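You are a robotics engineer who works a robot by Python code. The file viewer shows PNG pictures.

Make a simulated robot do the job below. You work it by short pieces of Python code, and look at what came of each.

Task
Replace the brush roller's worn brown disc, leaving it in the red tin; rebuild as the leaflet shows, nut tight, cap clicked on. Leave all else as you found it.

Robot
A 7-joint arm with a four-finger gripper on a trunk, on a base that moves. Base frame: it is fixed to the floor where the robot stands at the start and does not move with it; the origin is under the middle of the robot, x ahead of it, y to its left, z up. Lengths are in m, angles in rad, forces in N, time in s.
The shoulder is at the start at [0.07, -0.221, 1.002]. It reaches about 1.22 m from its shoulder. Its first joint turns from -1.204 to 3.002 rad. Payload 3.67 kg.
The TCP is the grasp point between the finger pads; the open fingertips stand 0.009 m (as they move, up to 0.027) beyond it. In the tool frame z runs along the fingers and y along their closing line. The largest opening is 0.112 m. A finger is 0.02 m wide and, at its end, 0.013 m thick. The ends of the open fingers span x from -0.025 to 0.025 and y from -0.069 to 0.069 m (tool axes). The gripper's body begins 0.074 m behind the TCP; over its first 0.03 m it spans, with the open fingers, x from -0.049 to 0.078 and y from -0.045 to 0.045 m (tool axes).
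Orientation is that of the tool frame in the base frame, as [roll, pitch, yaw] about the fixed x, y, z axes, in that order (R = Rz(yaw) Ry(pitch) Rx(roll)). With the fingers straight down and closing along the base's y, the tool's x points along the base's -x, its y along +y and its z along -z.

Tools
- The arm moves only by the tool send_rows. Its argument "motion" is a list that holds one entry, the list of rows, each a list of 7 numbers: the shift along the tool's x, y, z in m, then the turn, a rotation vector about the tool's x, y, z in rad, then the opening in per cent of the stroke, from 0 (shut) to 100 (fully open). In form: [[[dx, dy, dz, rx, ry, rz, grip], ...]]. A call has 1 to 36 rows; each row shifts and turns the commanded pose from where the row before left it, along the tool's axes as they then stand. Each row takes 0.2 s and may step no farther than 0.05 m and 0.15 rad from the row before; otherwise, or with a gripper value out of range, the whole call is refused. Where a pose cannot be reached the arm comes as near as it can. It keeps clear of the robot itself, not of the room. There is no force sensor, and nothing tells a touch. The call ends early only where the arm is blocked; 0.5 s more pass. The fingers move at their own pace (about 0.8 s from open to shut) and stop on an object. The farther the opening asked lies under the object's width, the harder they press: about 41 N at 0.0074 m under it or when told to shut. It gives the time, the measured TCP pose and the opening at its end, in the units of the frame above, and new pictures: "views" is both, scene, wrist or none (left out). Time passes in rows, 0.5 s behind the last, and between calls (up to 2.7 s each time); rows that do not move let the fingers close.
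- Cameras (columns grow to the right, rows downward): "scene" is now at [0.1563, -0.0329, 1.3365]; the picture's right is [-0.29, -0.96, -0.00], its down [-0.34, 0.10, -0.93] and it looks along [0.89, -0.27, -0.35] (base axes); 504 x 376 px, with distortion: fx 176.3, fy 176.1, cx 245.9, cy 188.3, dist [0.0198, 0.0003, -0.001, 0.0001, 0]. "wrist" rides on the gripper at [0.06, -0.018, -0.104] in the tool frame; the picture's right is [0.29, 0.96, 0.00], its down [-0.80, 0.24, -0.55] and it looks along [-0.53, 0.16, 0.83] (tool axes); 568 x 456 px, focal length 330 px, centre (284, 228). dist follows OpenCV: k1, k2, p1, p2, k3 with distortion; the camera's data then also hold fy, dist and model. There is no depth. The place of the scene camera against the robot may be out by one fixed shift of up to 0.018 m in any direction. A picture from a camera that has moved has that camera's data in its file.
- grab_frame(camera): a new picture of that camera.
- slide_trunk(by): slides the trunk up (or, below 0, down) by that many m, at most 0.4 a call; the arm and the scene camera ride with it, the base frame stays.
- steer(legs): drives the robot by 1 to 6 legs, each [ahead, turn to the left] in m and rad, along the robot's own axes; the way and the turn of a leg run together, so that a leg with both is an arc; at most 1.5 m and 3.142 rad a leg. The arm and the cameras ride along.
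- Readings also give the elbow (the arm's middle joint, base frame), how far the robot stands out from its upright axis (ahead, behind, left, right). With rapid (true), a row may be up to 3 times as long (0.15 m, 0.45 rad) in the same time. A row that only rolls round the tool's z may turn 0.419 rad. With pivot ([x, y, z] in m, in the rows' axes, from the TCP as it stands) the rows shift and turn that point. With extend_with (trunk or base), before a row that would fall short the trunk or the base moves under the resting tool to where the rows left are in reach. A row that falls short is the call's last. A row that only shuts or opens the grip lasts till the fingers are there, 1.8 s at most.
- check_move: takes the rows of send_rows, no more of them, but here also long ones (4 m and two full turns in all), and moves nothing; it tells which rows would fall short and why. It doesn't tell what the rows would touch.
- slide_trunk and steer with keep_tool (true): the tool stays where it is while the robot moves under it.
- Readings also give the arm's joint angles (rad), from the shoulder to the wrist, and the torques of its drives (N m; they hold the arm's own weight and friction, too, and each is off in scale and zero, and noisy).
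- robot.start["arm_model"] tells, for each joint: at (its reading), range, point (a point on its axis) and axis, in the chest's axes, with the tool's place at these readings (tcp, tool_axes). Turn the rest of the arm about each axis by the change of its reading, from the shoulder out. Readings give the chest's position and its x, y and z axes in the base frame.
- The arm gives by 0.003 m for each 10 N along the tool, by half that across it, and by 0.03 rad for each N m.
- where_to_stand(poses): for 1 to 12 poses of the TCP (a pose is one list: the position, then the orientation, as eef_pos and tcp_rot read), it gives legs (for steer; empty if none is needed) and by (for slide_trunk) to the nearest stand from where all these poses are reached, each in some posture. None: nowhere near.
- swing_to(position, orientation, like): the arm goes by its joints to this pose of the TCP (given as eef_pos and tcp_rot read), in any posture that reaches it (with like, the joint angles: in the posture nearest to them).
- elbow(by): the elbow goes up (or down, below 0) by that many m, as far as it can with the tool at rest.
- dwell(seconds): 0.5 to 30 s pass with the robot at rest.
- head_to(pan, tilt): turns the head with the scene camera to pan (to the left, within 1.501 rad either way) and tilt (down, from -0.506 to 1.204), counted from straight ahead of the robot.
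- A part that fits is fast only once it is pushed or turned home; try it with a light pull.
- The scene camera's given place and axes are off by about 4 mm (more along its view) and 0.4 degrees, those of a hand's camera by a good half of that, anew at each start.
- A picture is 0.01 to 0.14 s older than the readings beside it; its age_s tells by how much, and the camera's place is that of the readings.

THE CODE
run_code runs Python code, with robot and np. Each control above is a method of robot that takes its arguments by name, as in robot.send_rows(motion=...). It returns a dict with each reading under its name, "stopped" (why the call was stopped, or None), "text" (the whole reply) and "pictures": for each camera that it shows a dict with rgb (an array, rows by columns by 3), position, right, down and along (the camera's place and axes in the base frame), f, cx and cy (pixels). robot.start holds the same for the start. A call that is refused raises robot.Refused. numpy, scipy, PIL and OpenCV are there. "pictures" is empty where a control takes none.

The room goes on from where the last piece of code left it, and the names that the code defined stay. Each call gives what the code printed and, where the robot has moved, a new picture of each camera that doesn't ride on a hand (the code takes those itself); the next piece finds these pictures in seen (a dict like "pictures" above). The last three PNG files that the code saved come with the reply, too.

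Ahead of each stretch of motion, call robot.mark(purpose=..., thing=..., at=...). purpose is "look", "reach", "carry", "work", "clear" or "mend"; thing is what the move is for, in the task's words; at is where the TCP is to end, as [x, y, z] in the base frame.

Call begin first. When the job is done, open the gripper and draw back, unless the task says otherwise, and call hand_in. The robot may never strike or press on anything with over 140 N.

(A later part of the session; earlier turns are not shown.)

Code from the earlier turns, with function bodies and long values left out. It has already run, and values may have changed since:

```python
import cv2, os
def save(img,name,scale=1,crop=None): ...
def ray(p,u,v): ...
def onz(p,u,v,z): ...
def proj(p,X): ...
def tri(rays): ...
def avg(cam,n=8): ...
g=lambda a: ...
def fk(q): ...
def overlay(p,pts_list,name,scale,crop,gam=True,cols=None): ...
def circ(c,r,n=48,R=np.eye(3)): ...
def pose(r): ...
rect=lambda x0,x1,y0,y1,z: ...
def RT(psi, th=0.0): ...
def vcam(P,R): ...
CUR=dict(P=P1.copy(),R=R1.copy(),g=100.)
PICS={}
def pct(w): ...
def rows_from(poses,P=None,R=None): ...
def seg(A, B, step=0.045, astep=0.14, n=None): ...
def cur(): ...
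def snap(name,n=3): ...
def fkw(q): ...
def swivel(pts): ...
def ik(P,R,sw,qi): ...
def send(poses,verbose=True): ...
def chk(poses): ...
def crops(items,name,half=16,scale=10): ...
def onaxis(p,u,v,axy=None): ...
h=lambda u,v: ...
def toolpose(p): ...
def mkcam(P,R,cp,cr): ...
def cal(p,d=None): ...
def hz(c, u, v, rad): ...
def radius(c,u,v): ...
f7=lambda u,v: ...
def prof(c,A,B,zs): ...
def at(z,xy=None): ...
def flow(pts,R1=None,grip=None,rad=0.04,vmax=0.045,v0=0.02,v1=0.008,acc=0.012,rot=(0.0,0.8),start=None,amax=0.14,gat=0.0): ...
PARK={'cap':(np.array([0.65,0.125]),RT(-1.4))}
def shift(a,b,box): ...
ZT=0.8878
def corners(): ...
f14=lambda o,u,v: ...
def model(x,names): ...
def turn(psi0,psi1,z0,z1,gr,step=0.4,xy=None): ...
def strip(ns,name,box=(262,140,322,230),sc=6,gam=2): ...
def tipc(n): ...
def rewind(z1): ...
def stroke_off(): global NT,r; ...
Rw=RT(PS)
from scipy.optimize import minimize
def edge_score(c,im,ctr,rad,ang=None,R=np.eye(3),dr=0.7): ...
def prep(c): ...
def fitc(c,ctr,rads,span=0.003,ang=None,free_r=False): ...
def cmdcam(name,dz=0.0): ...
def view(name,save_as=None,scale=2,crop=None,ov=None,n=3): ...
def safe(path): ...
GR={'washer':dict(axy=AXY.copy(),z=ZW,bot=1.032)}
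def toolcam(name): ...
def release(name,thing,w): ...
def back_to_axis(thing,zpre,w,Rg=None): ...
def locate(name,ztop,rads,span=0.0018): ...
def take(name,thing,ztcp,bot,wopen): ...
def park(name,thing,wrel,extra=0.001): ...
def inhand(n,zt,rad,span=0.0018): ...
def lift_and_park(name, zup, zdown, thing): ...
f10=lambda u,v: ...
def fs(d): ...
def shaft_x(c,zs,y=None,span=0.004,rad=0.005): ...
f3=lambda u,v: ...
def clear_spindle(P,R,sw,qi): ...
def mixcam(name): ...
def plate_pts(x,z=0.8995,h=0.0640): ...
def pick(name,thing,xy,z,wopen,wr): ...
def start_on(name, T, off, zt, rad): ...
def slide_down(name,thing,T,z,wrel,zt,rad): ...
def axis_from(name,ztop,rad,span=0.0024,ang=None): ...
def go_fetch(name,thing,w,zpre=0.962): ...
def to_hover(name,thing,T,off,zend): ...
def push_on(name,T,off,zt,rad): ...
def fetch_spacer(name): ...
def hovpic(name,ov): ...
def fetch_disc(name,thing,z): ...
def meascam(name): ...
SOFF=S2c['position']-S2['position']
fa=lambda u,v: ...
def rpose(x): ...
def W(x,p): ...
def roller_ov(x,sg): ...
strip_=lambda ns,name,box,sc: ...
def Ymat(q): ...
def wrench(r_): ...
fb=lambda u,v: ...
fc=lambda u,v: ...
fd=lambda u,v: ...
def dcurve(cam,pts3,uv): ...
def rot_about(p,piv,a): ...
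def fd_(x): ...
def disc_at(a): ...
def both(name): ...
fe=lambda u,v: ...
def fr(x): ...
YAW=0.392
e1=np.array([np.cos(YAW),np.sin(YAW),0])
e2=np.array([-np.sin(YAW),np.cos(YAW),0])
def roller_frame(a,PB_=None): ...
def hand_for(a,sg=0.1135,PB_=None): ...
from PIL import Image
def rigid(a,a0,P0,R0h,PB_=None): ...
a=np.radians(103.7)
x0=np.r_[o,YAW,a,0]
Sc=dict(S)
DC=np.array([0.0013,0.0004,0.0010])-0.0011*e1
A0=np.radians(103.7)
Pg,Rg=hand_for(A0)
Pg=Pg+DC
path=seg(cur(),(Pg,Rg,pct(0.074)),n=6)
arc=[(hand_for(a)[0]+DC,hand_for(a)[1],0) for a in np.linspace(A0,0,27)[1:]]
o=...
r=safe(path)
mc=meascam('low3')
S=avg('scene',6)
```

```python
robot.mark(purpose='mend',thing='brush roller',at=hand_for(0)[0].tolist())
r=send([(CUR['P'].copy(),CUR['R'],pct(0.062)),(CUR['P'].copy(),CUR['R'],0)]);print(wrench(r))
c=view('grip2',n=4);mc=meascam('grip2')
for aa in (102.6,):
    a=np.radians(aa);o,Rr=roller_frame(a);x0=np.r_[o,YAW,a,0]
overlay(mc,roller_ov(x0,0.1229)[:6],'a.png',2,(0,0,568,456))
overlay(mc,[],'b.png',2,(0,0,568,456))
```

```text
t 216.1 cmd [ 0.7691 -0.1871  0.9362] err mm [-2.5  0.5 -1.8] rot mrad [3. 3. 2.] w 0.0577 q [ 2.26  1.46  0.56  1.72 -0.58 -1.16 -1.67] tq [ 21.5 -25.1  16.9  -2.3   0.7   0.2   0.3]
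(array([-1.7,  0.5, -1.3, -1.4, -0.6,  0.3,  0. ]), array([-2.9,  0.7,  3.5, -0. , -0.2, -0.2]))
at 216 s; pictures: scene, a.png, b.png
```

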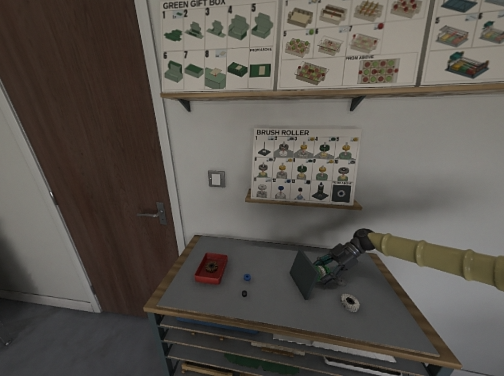

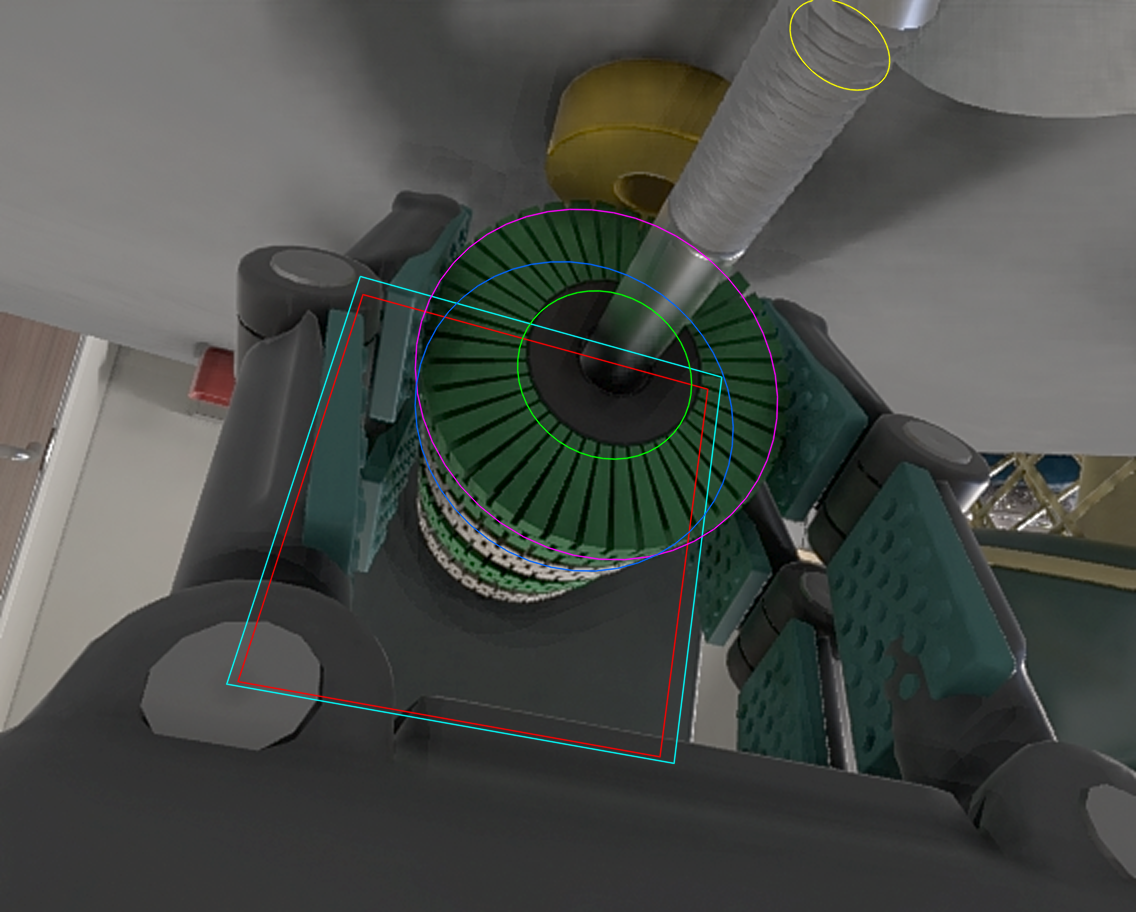

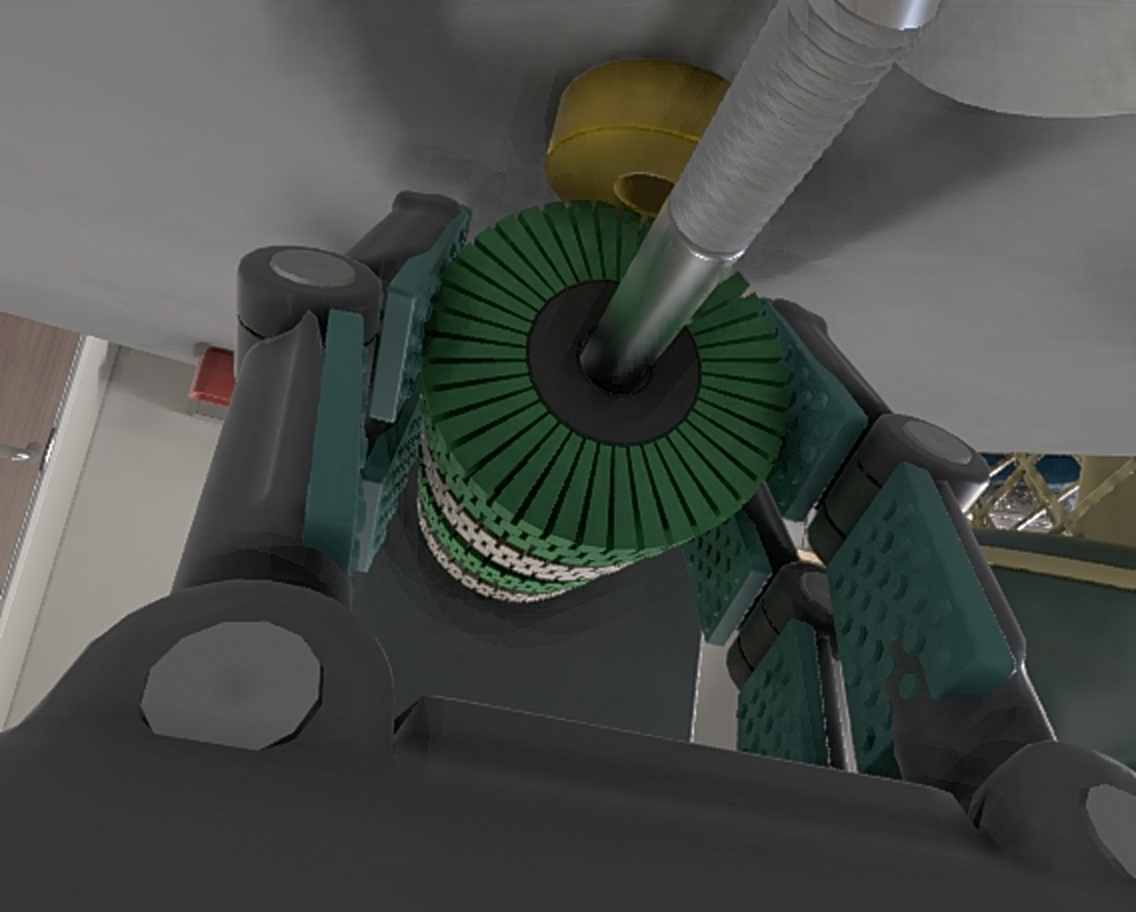

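```python
A1=np.radians(103.3);P1,R1h,_=cur()
def arcp(degs): return [(*rigid(np.radians(d),A1,P1,R1h),0) for d in degs]
r=safe(arcp([102,99,96,93,90,87,83.5,80,76]));print(wrench(r))
def look_arc(name,deg):
    c=view(name,n=3);mc=meascam(name);a=np.radians(deg);o,Rr=roller_frame(a);x0=np.r_[o,YAW,a,0]
    overlay(mc,roller_ov(x0,0.1229)[:5],'a.png',2,(0,0,568,456))
    S=avg('scene',6);Sc=dict(S);Sc['position']=S['position']+SOFF
    overlay(Sc,roller_ov(x0,0.1229)[:4],'b.png',8,(245,205,375,320))
look_arc('arc1',76)
```

```text
t 218.5 cmd [ 0.7558 -0.155   0.9839] err mm [-2.  -0.1 -0.8] rot mrad [3. 1. 3.] w 0.0577 q [ 2.4   1.4   0.62  1.92 -1.1  -1.21 -1.17] tq [ 24.2 -26.1  18.8  -1.9   0.6   0.5   0.3]
(array([ 0.2,  1.1,  0.6, -0. , -0. ,  0.1,  0. ]), array([ 2.6,  2.6, -1.1, -0.5,  0.6,  0.4]))
at 219 s; pictures: scene, a.png, b.png
```

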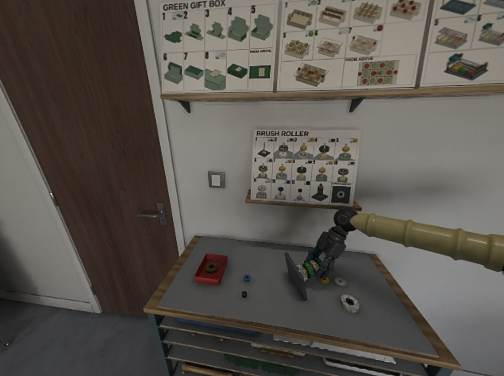

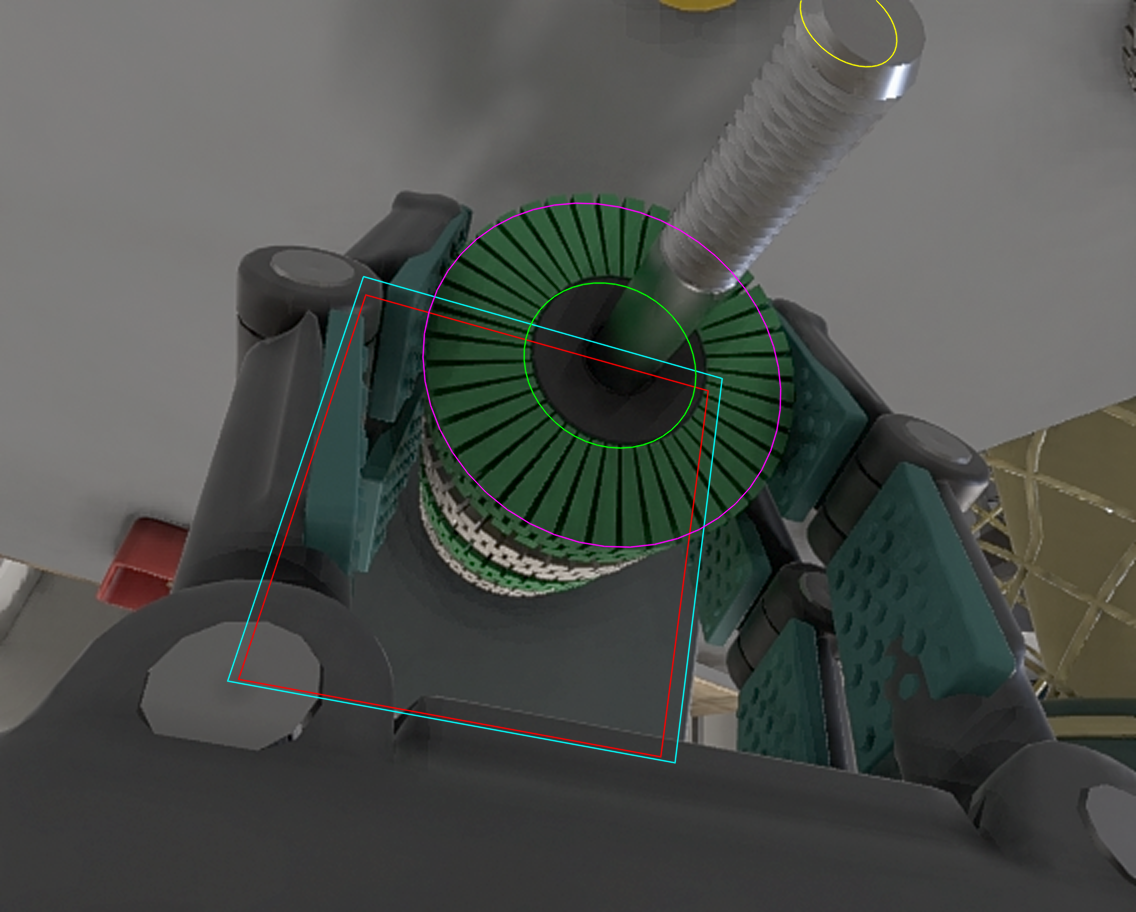

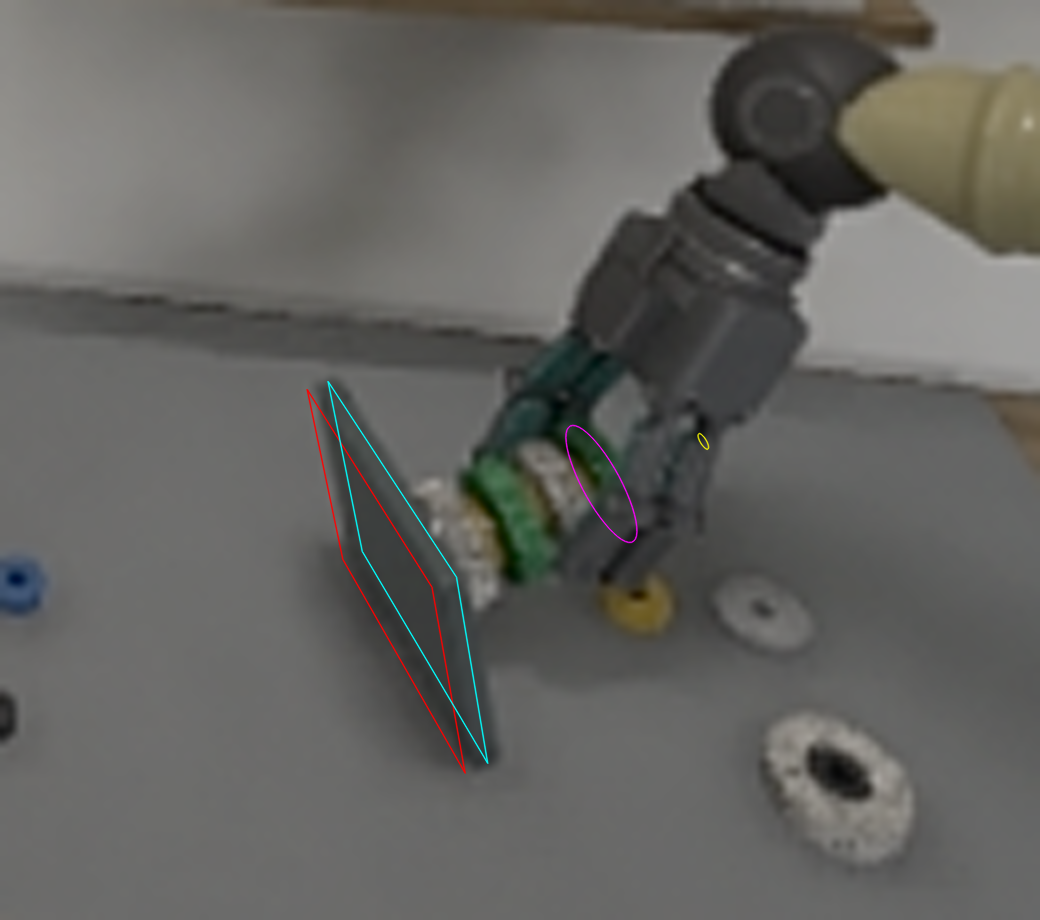

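```python
r=safe(arcp([73,69,64,59,54,49,44,39,34,30]));print(wrench(r))
look_arc('arc2',30)
```

```text
t 221.0 cmd [ 0.7193 -0.0667  1.0168] err mm [-4.3  3.9 -1.1] rot mrad [3. 1. 1.] w 0.0577 q [ 2.4   0.85  0.56  2.11 -1.47 -1.38 -0.53] tq [ 33.3 -15.1   9.5  -7.1  -1.   -2.3   0.2]
(array([ 0.1,  0.8, -4.4, -1.1, -0.7, -1.8, -0.1]), array([-2.1,  7.9,  1. ,  0.4,  0. , -0. ]))
at 221 s; pictures: scene, a.png, b.png
```

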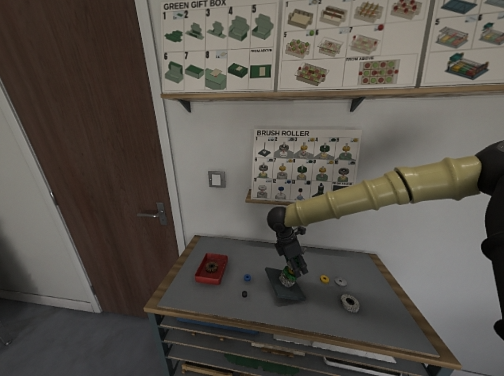

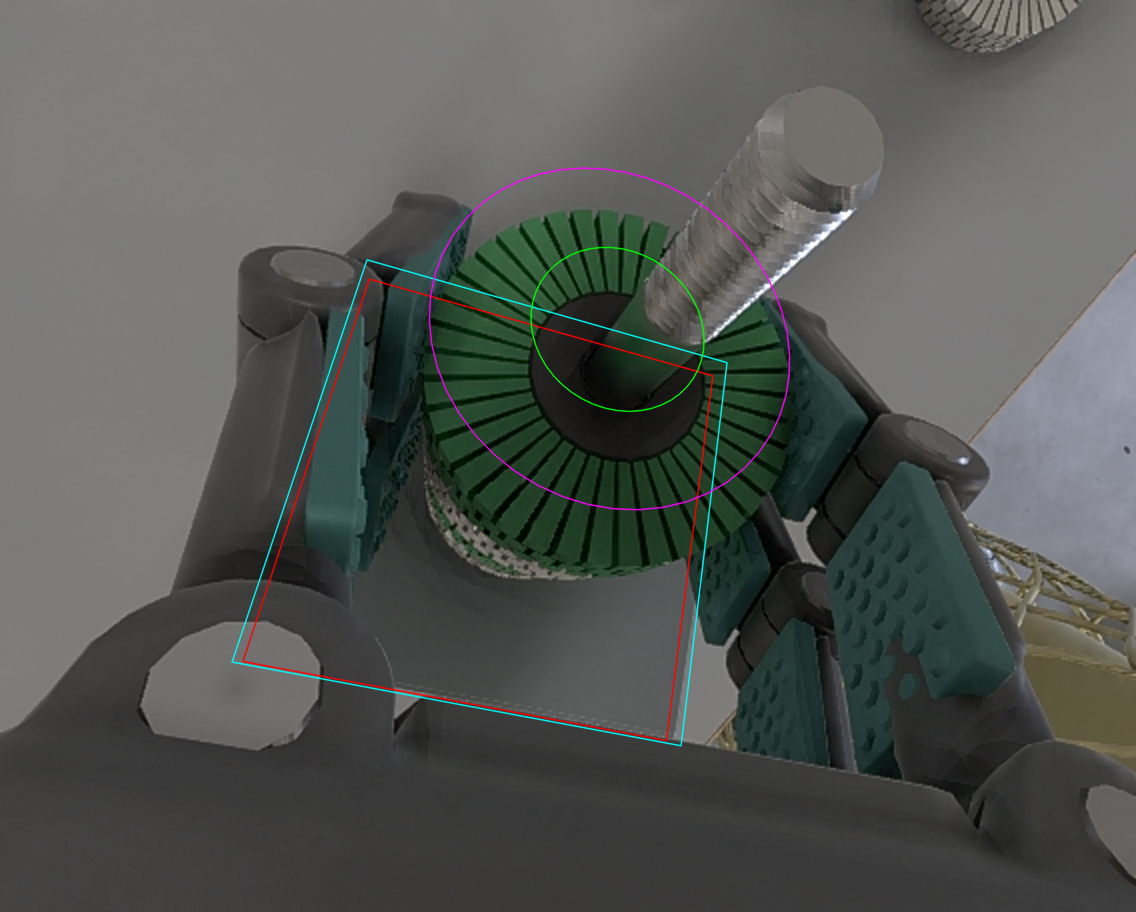

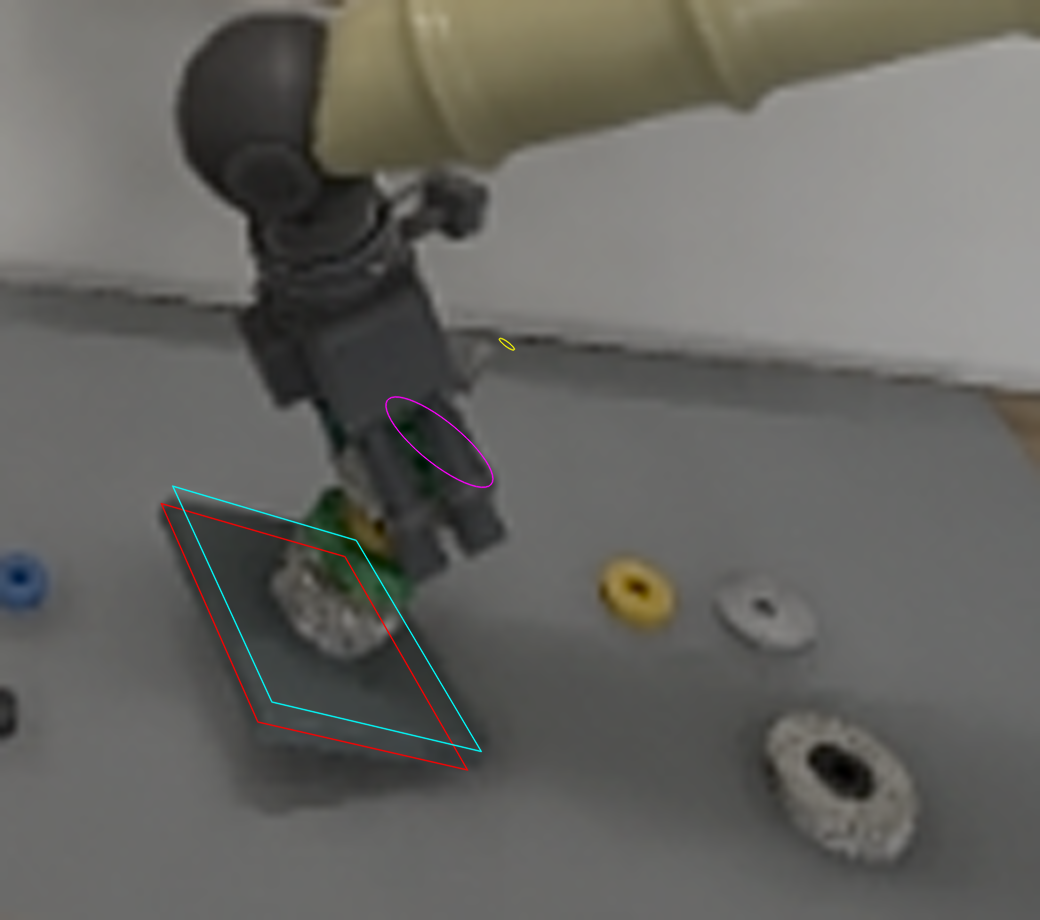

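```python
r=safe(arcp([27,23,19,15.5,12,9,6.5,4.5,3]));print(wrench(r))
look_arc('arc3',0)
```

```text
t 223.2 cmd [ 0.6973 -0.0135  0.9987] err mm [ 0.4 -4.8 -1.4] rot mrad [-11.  -6.  -3.] w 0.0577 q [ 2.27  0.47  0.54  2.08 -1.5  -1.58 -0.26] tq [38.1 -9.9 16.9 -4.   0.7  2.   0.3]
(array([-1.5, -4.5,  6. ,  1.8,  1. ,  3.2, -0. ]), array([  6.2, -13.1,   3.8,  -0.6,  -0.2,  -0. ]))
at 223 s; pictures: scene, a.png, b.png
```

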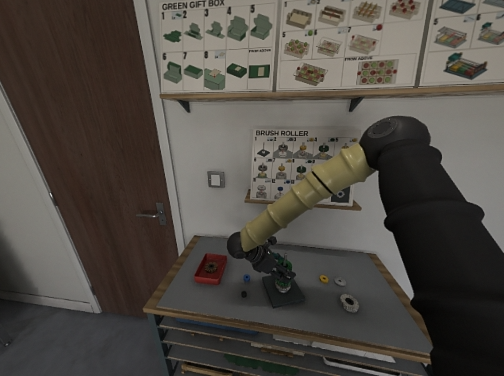

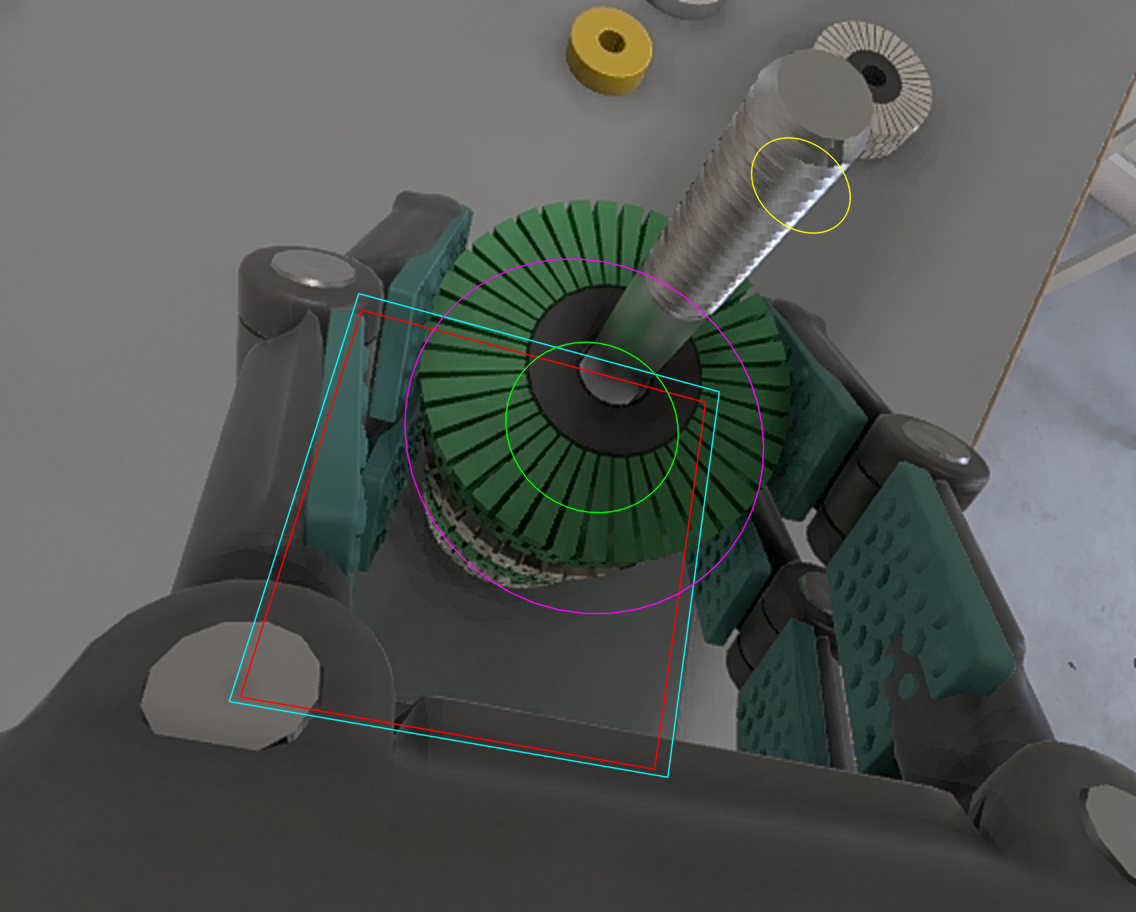

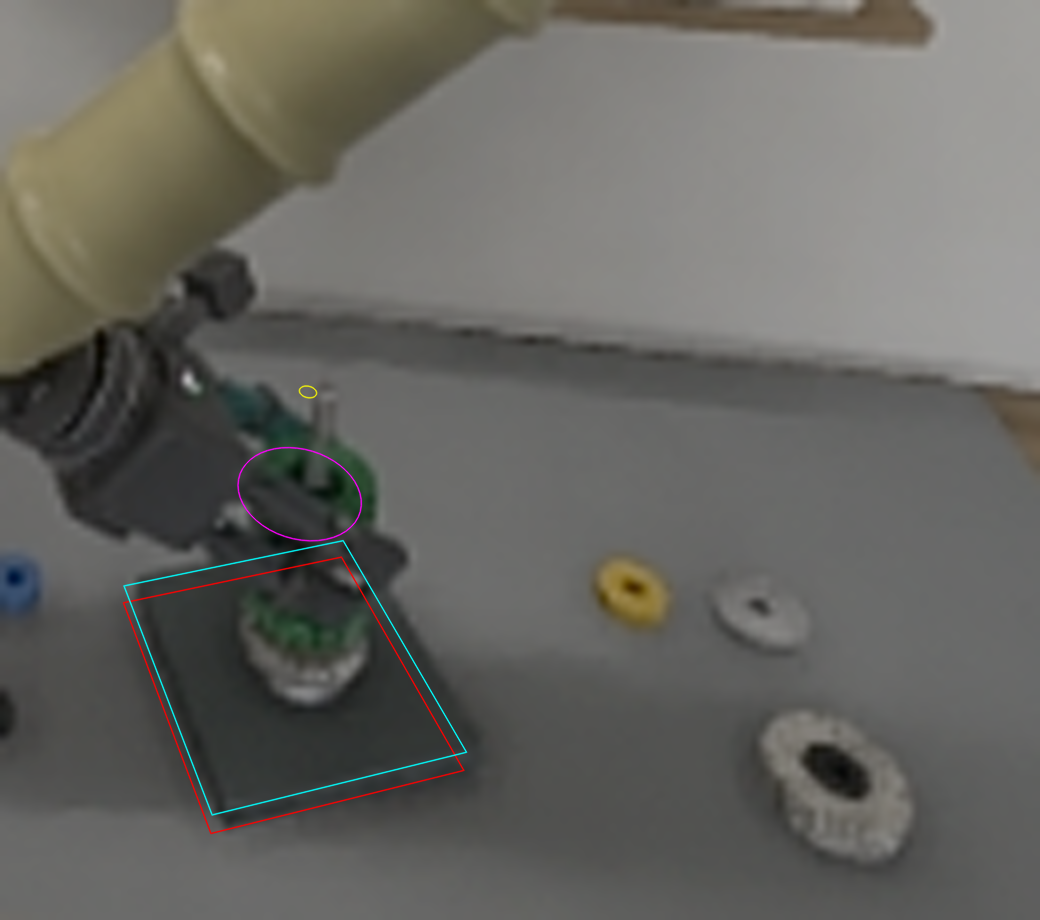

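```python
Pe=CUR['P']-0.0048*e2
r=send([(Pe,CUR['R'],0)]);print(wrench(r))
c=view('arc4',n=4);mc=meascam('arc4')
def fit3(c,ctr,rads,span=0.008,zs=np.arange(-0.004,0.014,0.001)):
    im=prep(c);ctr=np.array(ctr,float)
    f=lambda d:-sum(edge_score(c,im,ctr+d+[0,0,dz],rr,None) for rr,dz in rads)
    gs=np.arange(-span,span+1e-9,0.0006);best=min(((f(np.array([a,b,z])),a,b,z) for a in gs for b in gs for z in zs))
    s=minimize(f,best[1:],method='Nelder-Mead',options=dict(initial_simplex=np.vstack([best[1:],best[1:]+np.eye(3)*3e-4]),xatol=1e-5,fatol=1e-6))
    return ctr+s.x,-s.fun
gc,sc=fit3(mc,[0.700,-0.021,1.0078],[(0.014,0),(0.029,0)],span=0.006,zs=np.arange(0,0.014,0.0015));print(gc,sc)
overlay(mc,[circ(gc,.014),circ(gc,.029),circ([gc[0],gc[1],1.0705],.0039),plate_pts([gc[0],gc[1],YAW])],'a.png',2,(0,0,568,456))
```

```text
t 223.9 cmd [ 0.6991 -0.0179  0.9987] err mm [-1.2 -1.5  0.1] rot mrad [-3. -2.  1.] w 0.0577 q [ 2.27  0.48  0.54  2.09 -1.5  -1.58 -0.27] tq [40.7 -8.3 12.4 -5.3 -0.3 -0.5  0.3]
(array([ 1.3, -2.7,  1.5,  0.5,  0. ,  0.8, -0. ]), array([ 2. , -3.5, -0.3, -0.2,  0.1, -0.2]))
[ 0.7008 -0.0237  1.0162] 1.3552285427400297
at 224 s; pictures: scene, a.png
```

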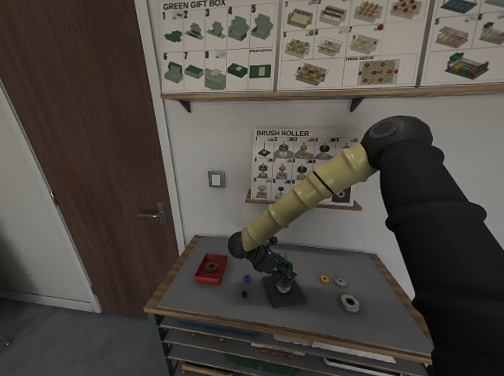

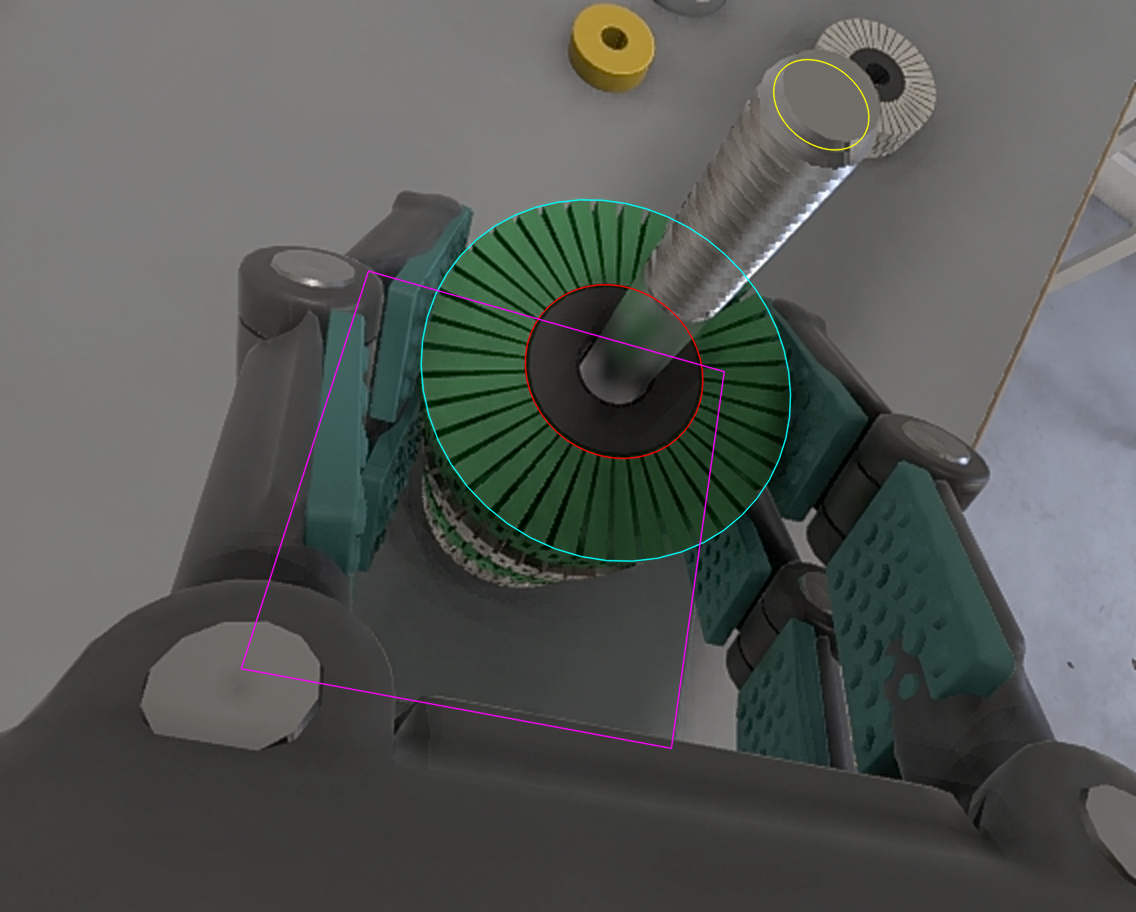

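```python
Pl=CUR['P']-0.0008*e2-[0,0,0.005];Rs=CUR['R'].copy()
r=send([(CUR['P']-0.0005*e2-[0,0,0.0028],Rs,0),(Pl,Rs,0)]);print(wrench(r))
AXY=np.array([0.7018,-0.0233])
robot.mark(purpose='clear',thing='brush roller',at=at(1.112).tolist())
r=send([(Pl,Rs,pct(0.080))]);view('rel1','b.png',2)
assert r['grip_width']>0.075
back=Pl-Rs[:,2]*0.055
path=flow([back,np.r_[back[:2],1.112],at(1.112)],Rw,rad=[0.025,0.03],v0=0.012,v1=0.01,rot=(0.25,1.0))
for p in path:
    o=p[1].T@(at(1.0705)-p[0]);print(p[0],'tip in tool',o.round(3))
chk(path)
```

```text
t 224.6 cmd [ 0.6994 -0.0186  0.9937] err mm [-1.5 -1.5 -1.8] rot mrad [-2. -4.  2.] w 0.0577 q [ 2.26  0.48  0.53  2.09 -1.51 -1.57 -0.26] tq [39.1 -7.5 11.4 -5.   0.  -0.7  0.3]
(array([-0.4, -1.9,  0.5,  0.7,  0.4,  0.5, -0. ]), array([ 1.6, -3. ,  1.6,  0.2, -0. ,  0.1]))
t 226.2 cmd [ 0.6994 -0.0186  0.9937] err mm [-1.1  0.  -2.1] rot mrad [-2. -4.  2.] w 0.08 q [ 2.26  0.48  0.53  2.09 -1.5  -1.57 -0.26] tq [40.9 -6.6 10.4 -5.6 -0.3 -1.   0.3]
[ 0.6944 -0.0065  1.0053] tip in tool [ 0.061 -0.    -0.029]
[0.6871 0.0111 1.0244] tip in tool [ 0.059 -0.001 -0.003]
[0.6843 0.0181 1.0414] tip in tool [ 0.053 -0.004  0.007]
[0.6837 0.0195 1.0599] tip in tool [ 0.044 -0.006  0.017]
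[0.6837 0.0195 1.0785] tip in tool [ 0.037 -0.008  0.028]
[0.6847 0.0172 1.0968] tip in tool [ 0.031 -0.01   0.039]
[0.6897 0.0053 1.1096] tip in tool [ 0.021 -0.008  0.045]
[ 0.6967 -0.0113  1.112 ] tip in tool [ 0.009 -0.004  0.042]
[ 0.7018 -0.0233  1.112 ] tip in tool [ 0.    -0.     0.042]
every row is in reach
at 226 s; pictures: scene, b.png
```

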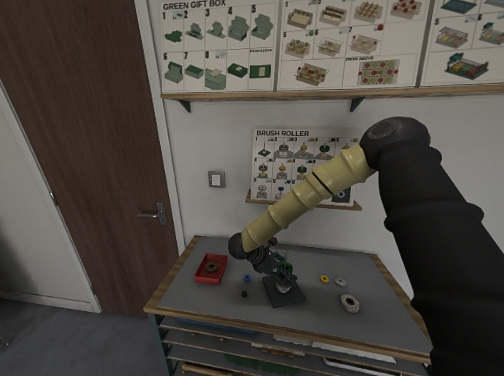

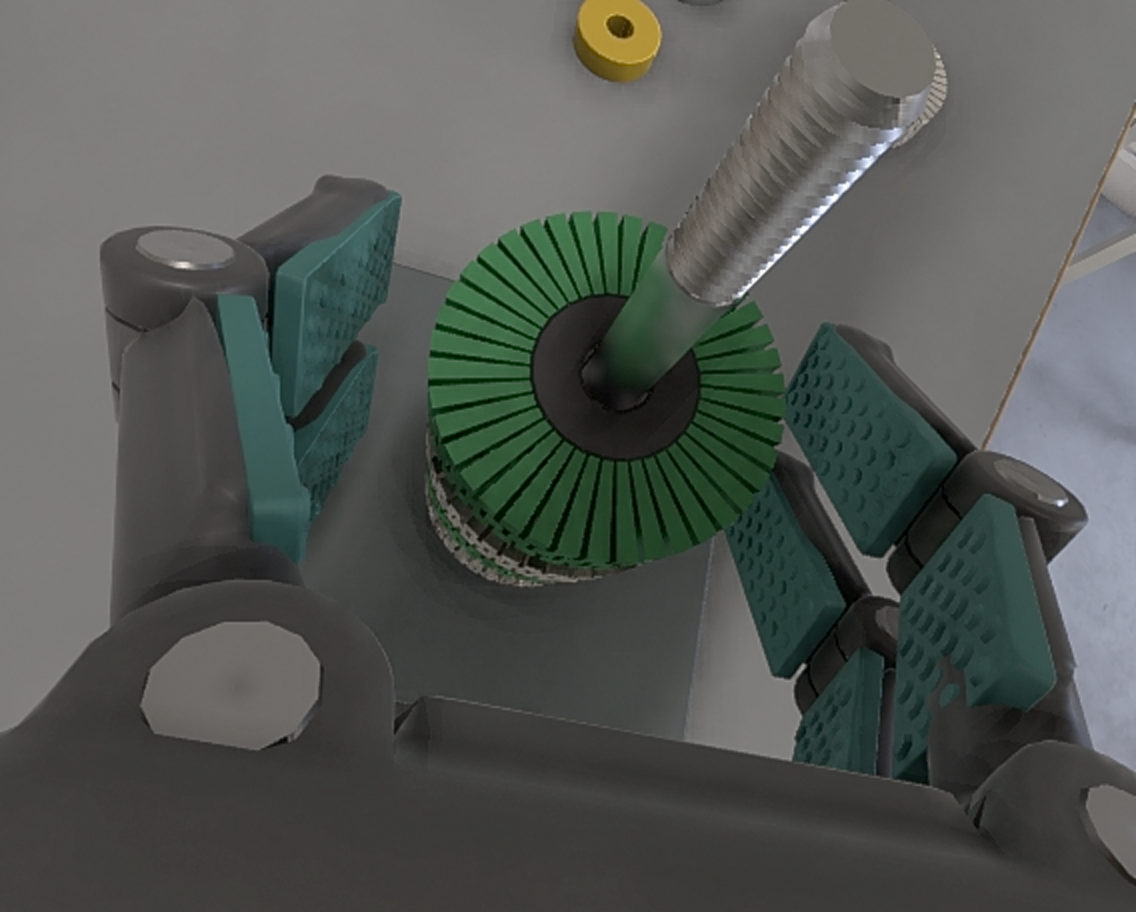

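```python
r=safe(path);print(wrench(r))
c=view('over1',n=5)
cc=mixcam('over1');cc['position']=cc['position']-[0,0,0.0005]
a,dr,sc=fitc(cc,at(1.0078),[(0.014,0)],0.003,free_r=True);print('hub',a,dr,sc)
a2,dr,sc=fitc(cc,at(1.0705),[(0.0039,0)],0.003,free_r=True);print('tip',a2,dr,sc)
overlay(cc,[circ(a,.014),circ(a,.029),circ(a2,.0039),plate_pts([a[0],a[1],YAW])],'a.png',3,(120,0,460,330))
S=avg('scene',6);Image.fromarray(cv2.resize(g(S['rgb'])[215:325,230:370],None,fx=8,fy=8,interpolation=cv2.INTER_CUBIC)).save('b.png')
```

```text
t 228.6 cmd [ 0.7018 -0.0233  1.112 ] err mm [-1.7 -1.  -2.6] rot mrad [ 0. -1.  2.] w 0.08 q [ 2.49  1.    0.71  2.07 -1.18 -1.35 -0.3 ] tq [ 30.2 -19.2  16.1  -7.8  -0.1  -0.    0.5]
(array([-0.4,  0.8,  0.4, -0.6, -0.1, -0.1,  0.2]), array([-0.5,  0.8, -0.6, -0. ,  0. ,  0.2]))
hub [ 0.7015 -0.0227  1.0078] 2.4755993776806226e-06 0.6963641651145153
tip [ 0.7012 -0.0262  1.0705] 0.0002627866784426716 0.4081787993297243
at 229 s; pictures: scene, a.png, b.png
```

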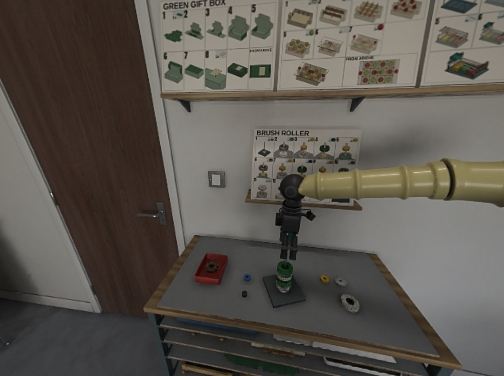

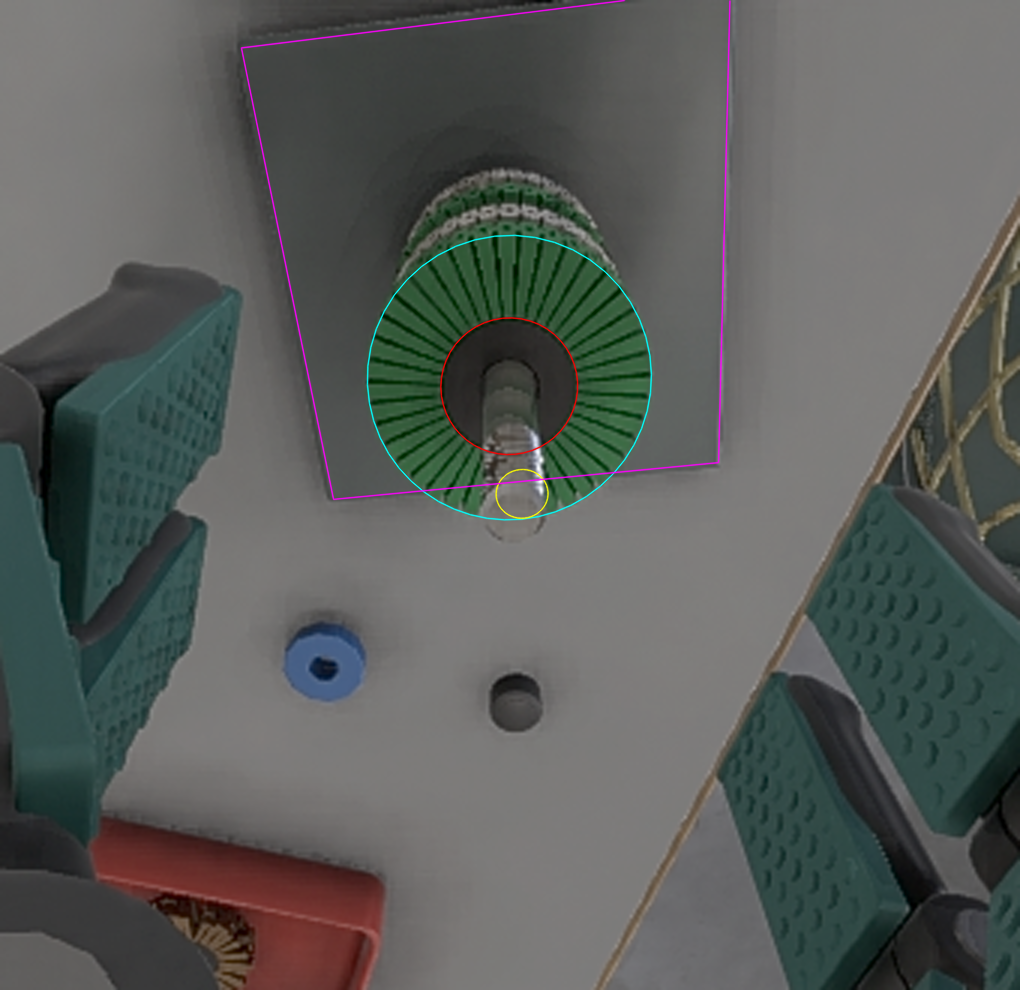

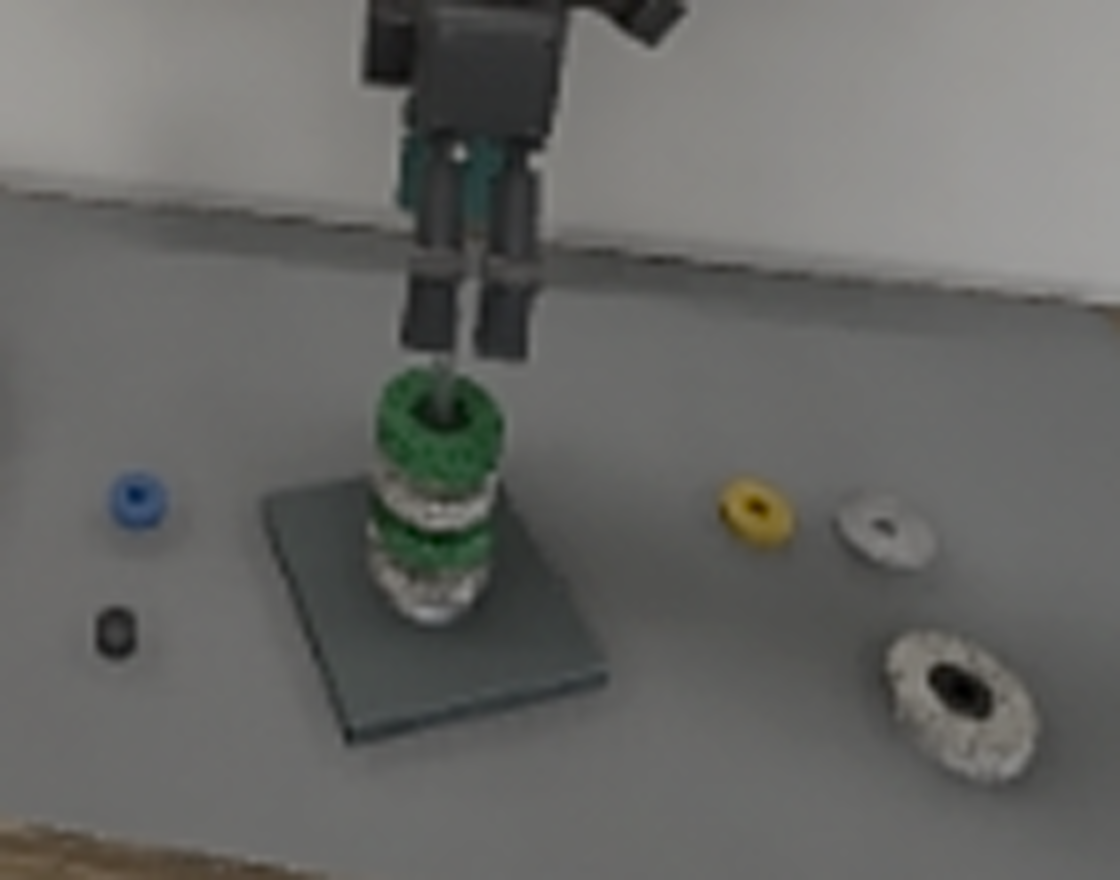

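```python
print(shaft_x(cc,np.linspace(1.012,1.03,20),y=-0.0227,span=0.003), shaft_x(cc,np.linspace(1.04,1.06,20),y=-0.0227,span=0.003))
overlay(cc,[circ(at(1.0705,a[:2]),.0039),circ(at(1.0078,a[:2]),.0057),circ(at(1.0078,a[:2]),.005)],'a.png',10,(255,105,330,195))
m=meascam('rel1');s4,dr,sc=fitc(m,[0.775,-0.2,ZT+0.0092],[(0.0057,0),(0.017,-0.0005)],0.012);print(s4,sc)
overlay(m,[circ(s4,.0057),circ(s4,.017)],'b.png',8,(270,0,350,60))
```

```text
(np.float64(1.3569326529395966), np.float64(0.7016)) (np.float64(2.014260004287165), np.float64(0.7012999999999999))
[ 0.7754 -0.2027  0.897 ] 1.952712714357876
at 229 s; pictures: a.png, b.png
```

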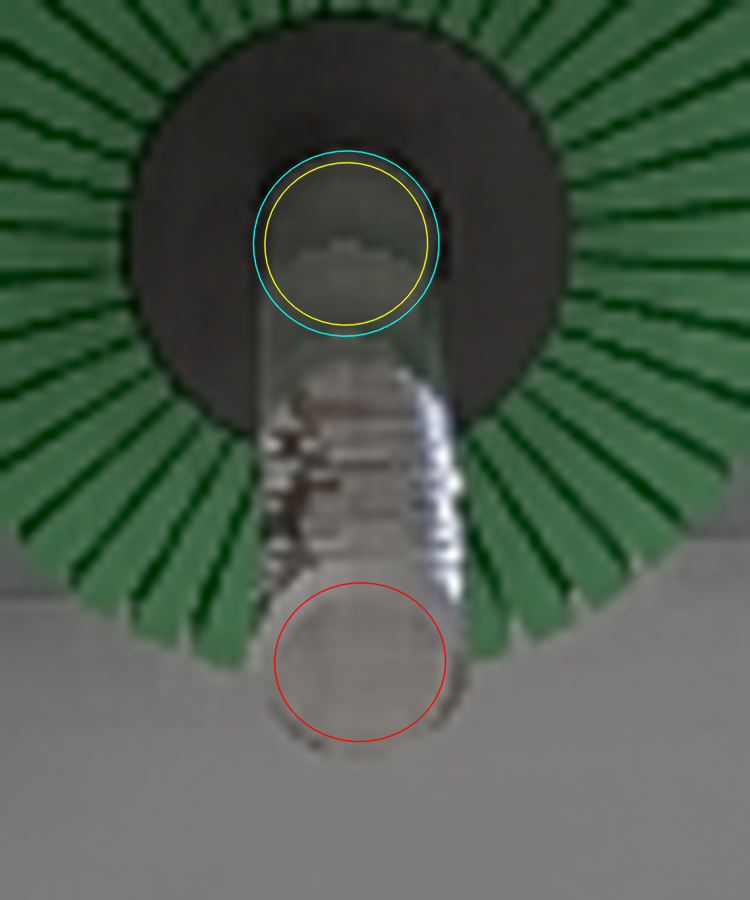

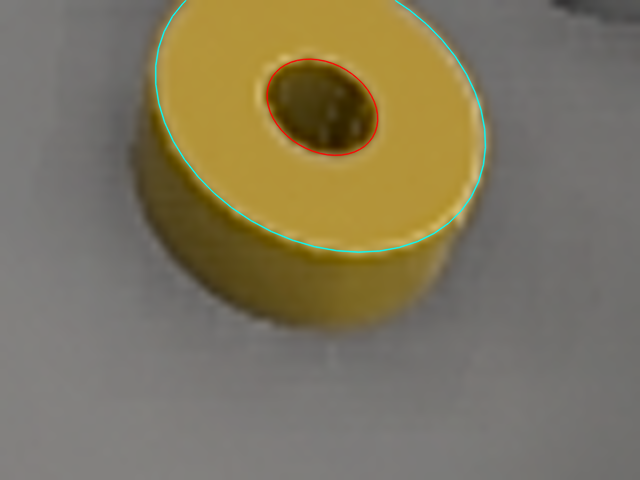

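```python
AXY=np.array([0.7014,-0.0225]);PARK['s4']=(np.array([0.7760,-0.2020]),PARK['s4'][1])
def grip_when_clear(path,gnew):
    g0=CUR['g'];out=[];clear=False;prev=CUR['P']
    for P,R,_ in path:
        clear=clear or prev[2]>1.105 or np.linalg.norm(prev[:2]-AXY)>0.065
        out.append((P,R,gnew if clear else g0));prev=P
    return out
def go_fetch(name,thing,w,zpre=0.962):
    xy,Rp=PARK[name];P=CUR['P'].copy()
    robot.mark(purpose='reach',thing=thing,at=at(GR[name]['zdown'],xy).tolist())
    zt=max(P[2]+0.05,1.07) if P[2]<1.10 else P[2]
    mid=P[:2]+[0,-0.07]
    pts=([at(zt,P[:2])] if zt>P[2] else [])+[at(zt,mid),at(min(zt-0.03,1.06),xy),at(zpre,xy)]
    path=grip_when_clear(flow(pts,Rp,rad=0.04,v0=0.012),pct(w))
    r=safe(path);view(name+'_fetch');return cmdcam(name+'_fetch',-0.001)
c=go_fetch('s4','spacer',0.048)
a,dr,sc=fitc(c,at(ZT+0.0092,PARK['s4'][0]),[(0.0057,0),(0.017,-0.0005)],0.004);print(a,sc)
overlay(c,[circ(a,.0057),circ(a-[0,0,.001],.0175)],'b.png',3,(150,20,430,260))
```

```text
t 231.2 cmd [ 0.776 -0.202  0.962] err mm [-1.1 -1.3 -2.1] rot mrad [-0.  1.  1.] w 0.0483 q [ 2.46  1.31  0.51  1.96 -1.45 -1.33 -0.6 ] tq [ 25.1 -27.6  17.4  -1.7  -0.1   0.2   0.3]
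[ 0.7754 -0.1991  0.897 ] 1.832419653938056
at 231 s; pictures: scene, b.png
```

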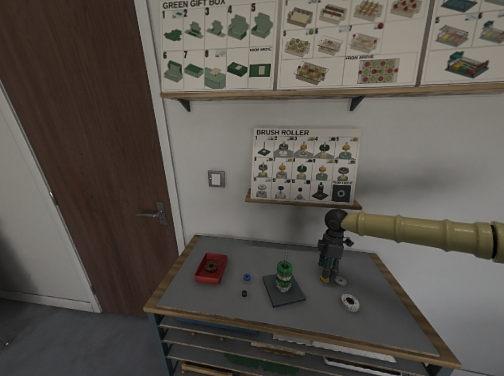

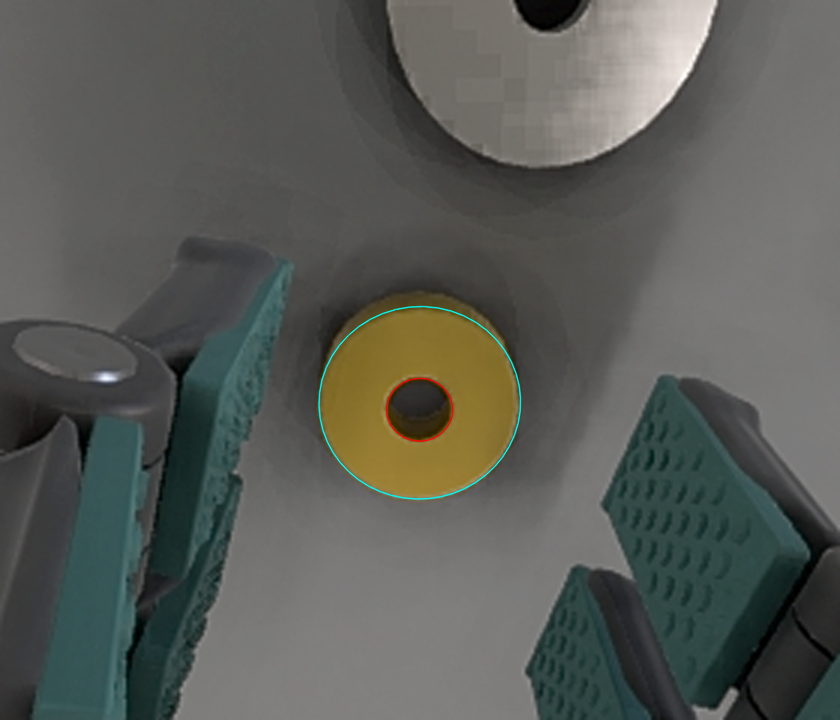

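```python
r=pick('s4','spacer',a[:2],0.9192,0.048,(0.028,0.036))
tc,ah,dr=inhand('s4_pick',-0.0212,0.0057)
assert np.linalg.norm(ah[:2])<0.002
T=AXY-ah[:2];print('T',T)
r=to_hover('s4','spacer',T,0.0304,1.0394)
tc,ah2,dr=inhand('s4_hov',-0.0212,0.0057)
def hovpic(name,ov):
    cc=mixcam(name);cc['position']=cc['position']-[0,0,0.0005]
    overlay(cc,[circ(at(1.0705),.0039)]+ov+[plate_pts([*AXY,YAW])],'a.png',5,(185,0,405,240));return cc
cc=hovpic('s4_hov',[circ(at(1.0078),.029),circ(at(1.0078),.014)])
print(shaft_x(cc,np.linspace(1.015,1.04,20)))
a3,_=axis_from('s4_hov',1.0078,0.029,ang=(np.radians(200),np.radians(340))) if False else (None,None)
```

```text
t 233.2 cmd [ 0.7754 -0.1991  0.9192] err mm [-0.7 -0.9 -2.6] rot mrad [ 2.  3. -1.] w 0.0297 q [ 2.4   1.29  0.48  1.96 -1.48 -1.24 -0.58] tq [ 25.3 -25.7  17.   -2.5  -0.    0.    0.3]
s4_pick in hand [-0.0004  0.001  -0.0212] dr 2e-05 0.91
T [ 0.7018 -0.0235]
t 236.2 cmd [ 0.7018 -0.0235  1.106 ] err mm [-1.  -0.1 -1.1] rot mrad [ 2.  3. -1.] w 0.0297 q [ 2.49  1.    0.7   2.07 -1.18 -1.34 -0.3 ] tq [ 31.4 -19.3  16.1  -7.2  -0.    0.    0.4]
s4_hov in hand [-0.0004  0.0009 -0.0212] dr 9e-05 0.72
(np.float64(0.9386553889000442), np.float64(0.7013))
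at 236 s; pictures: scene, a.png
```

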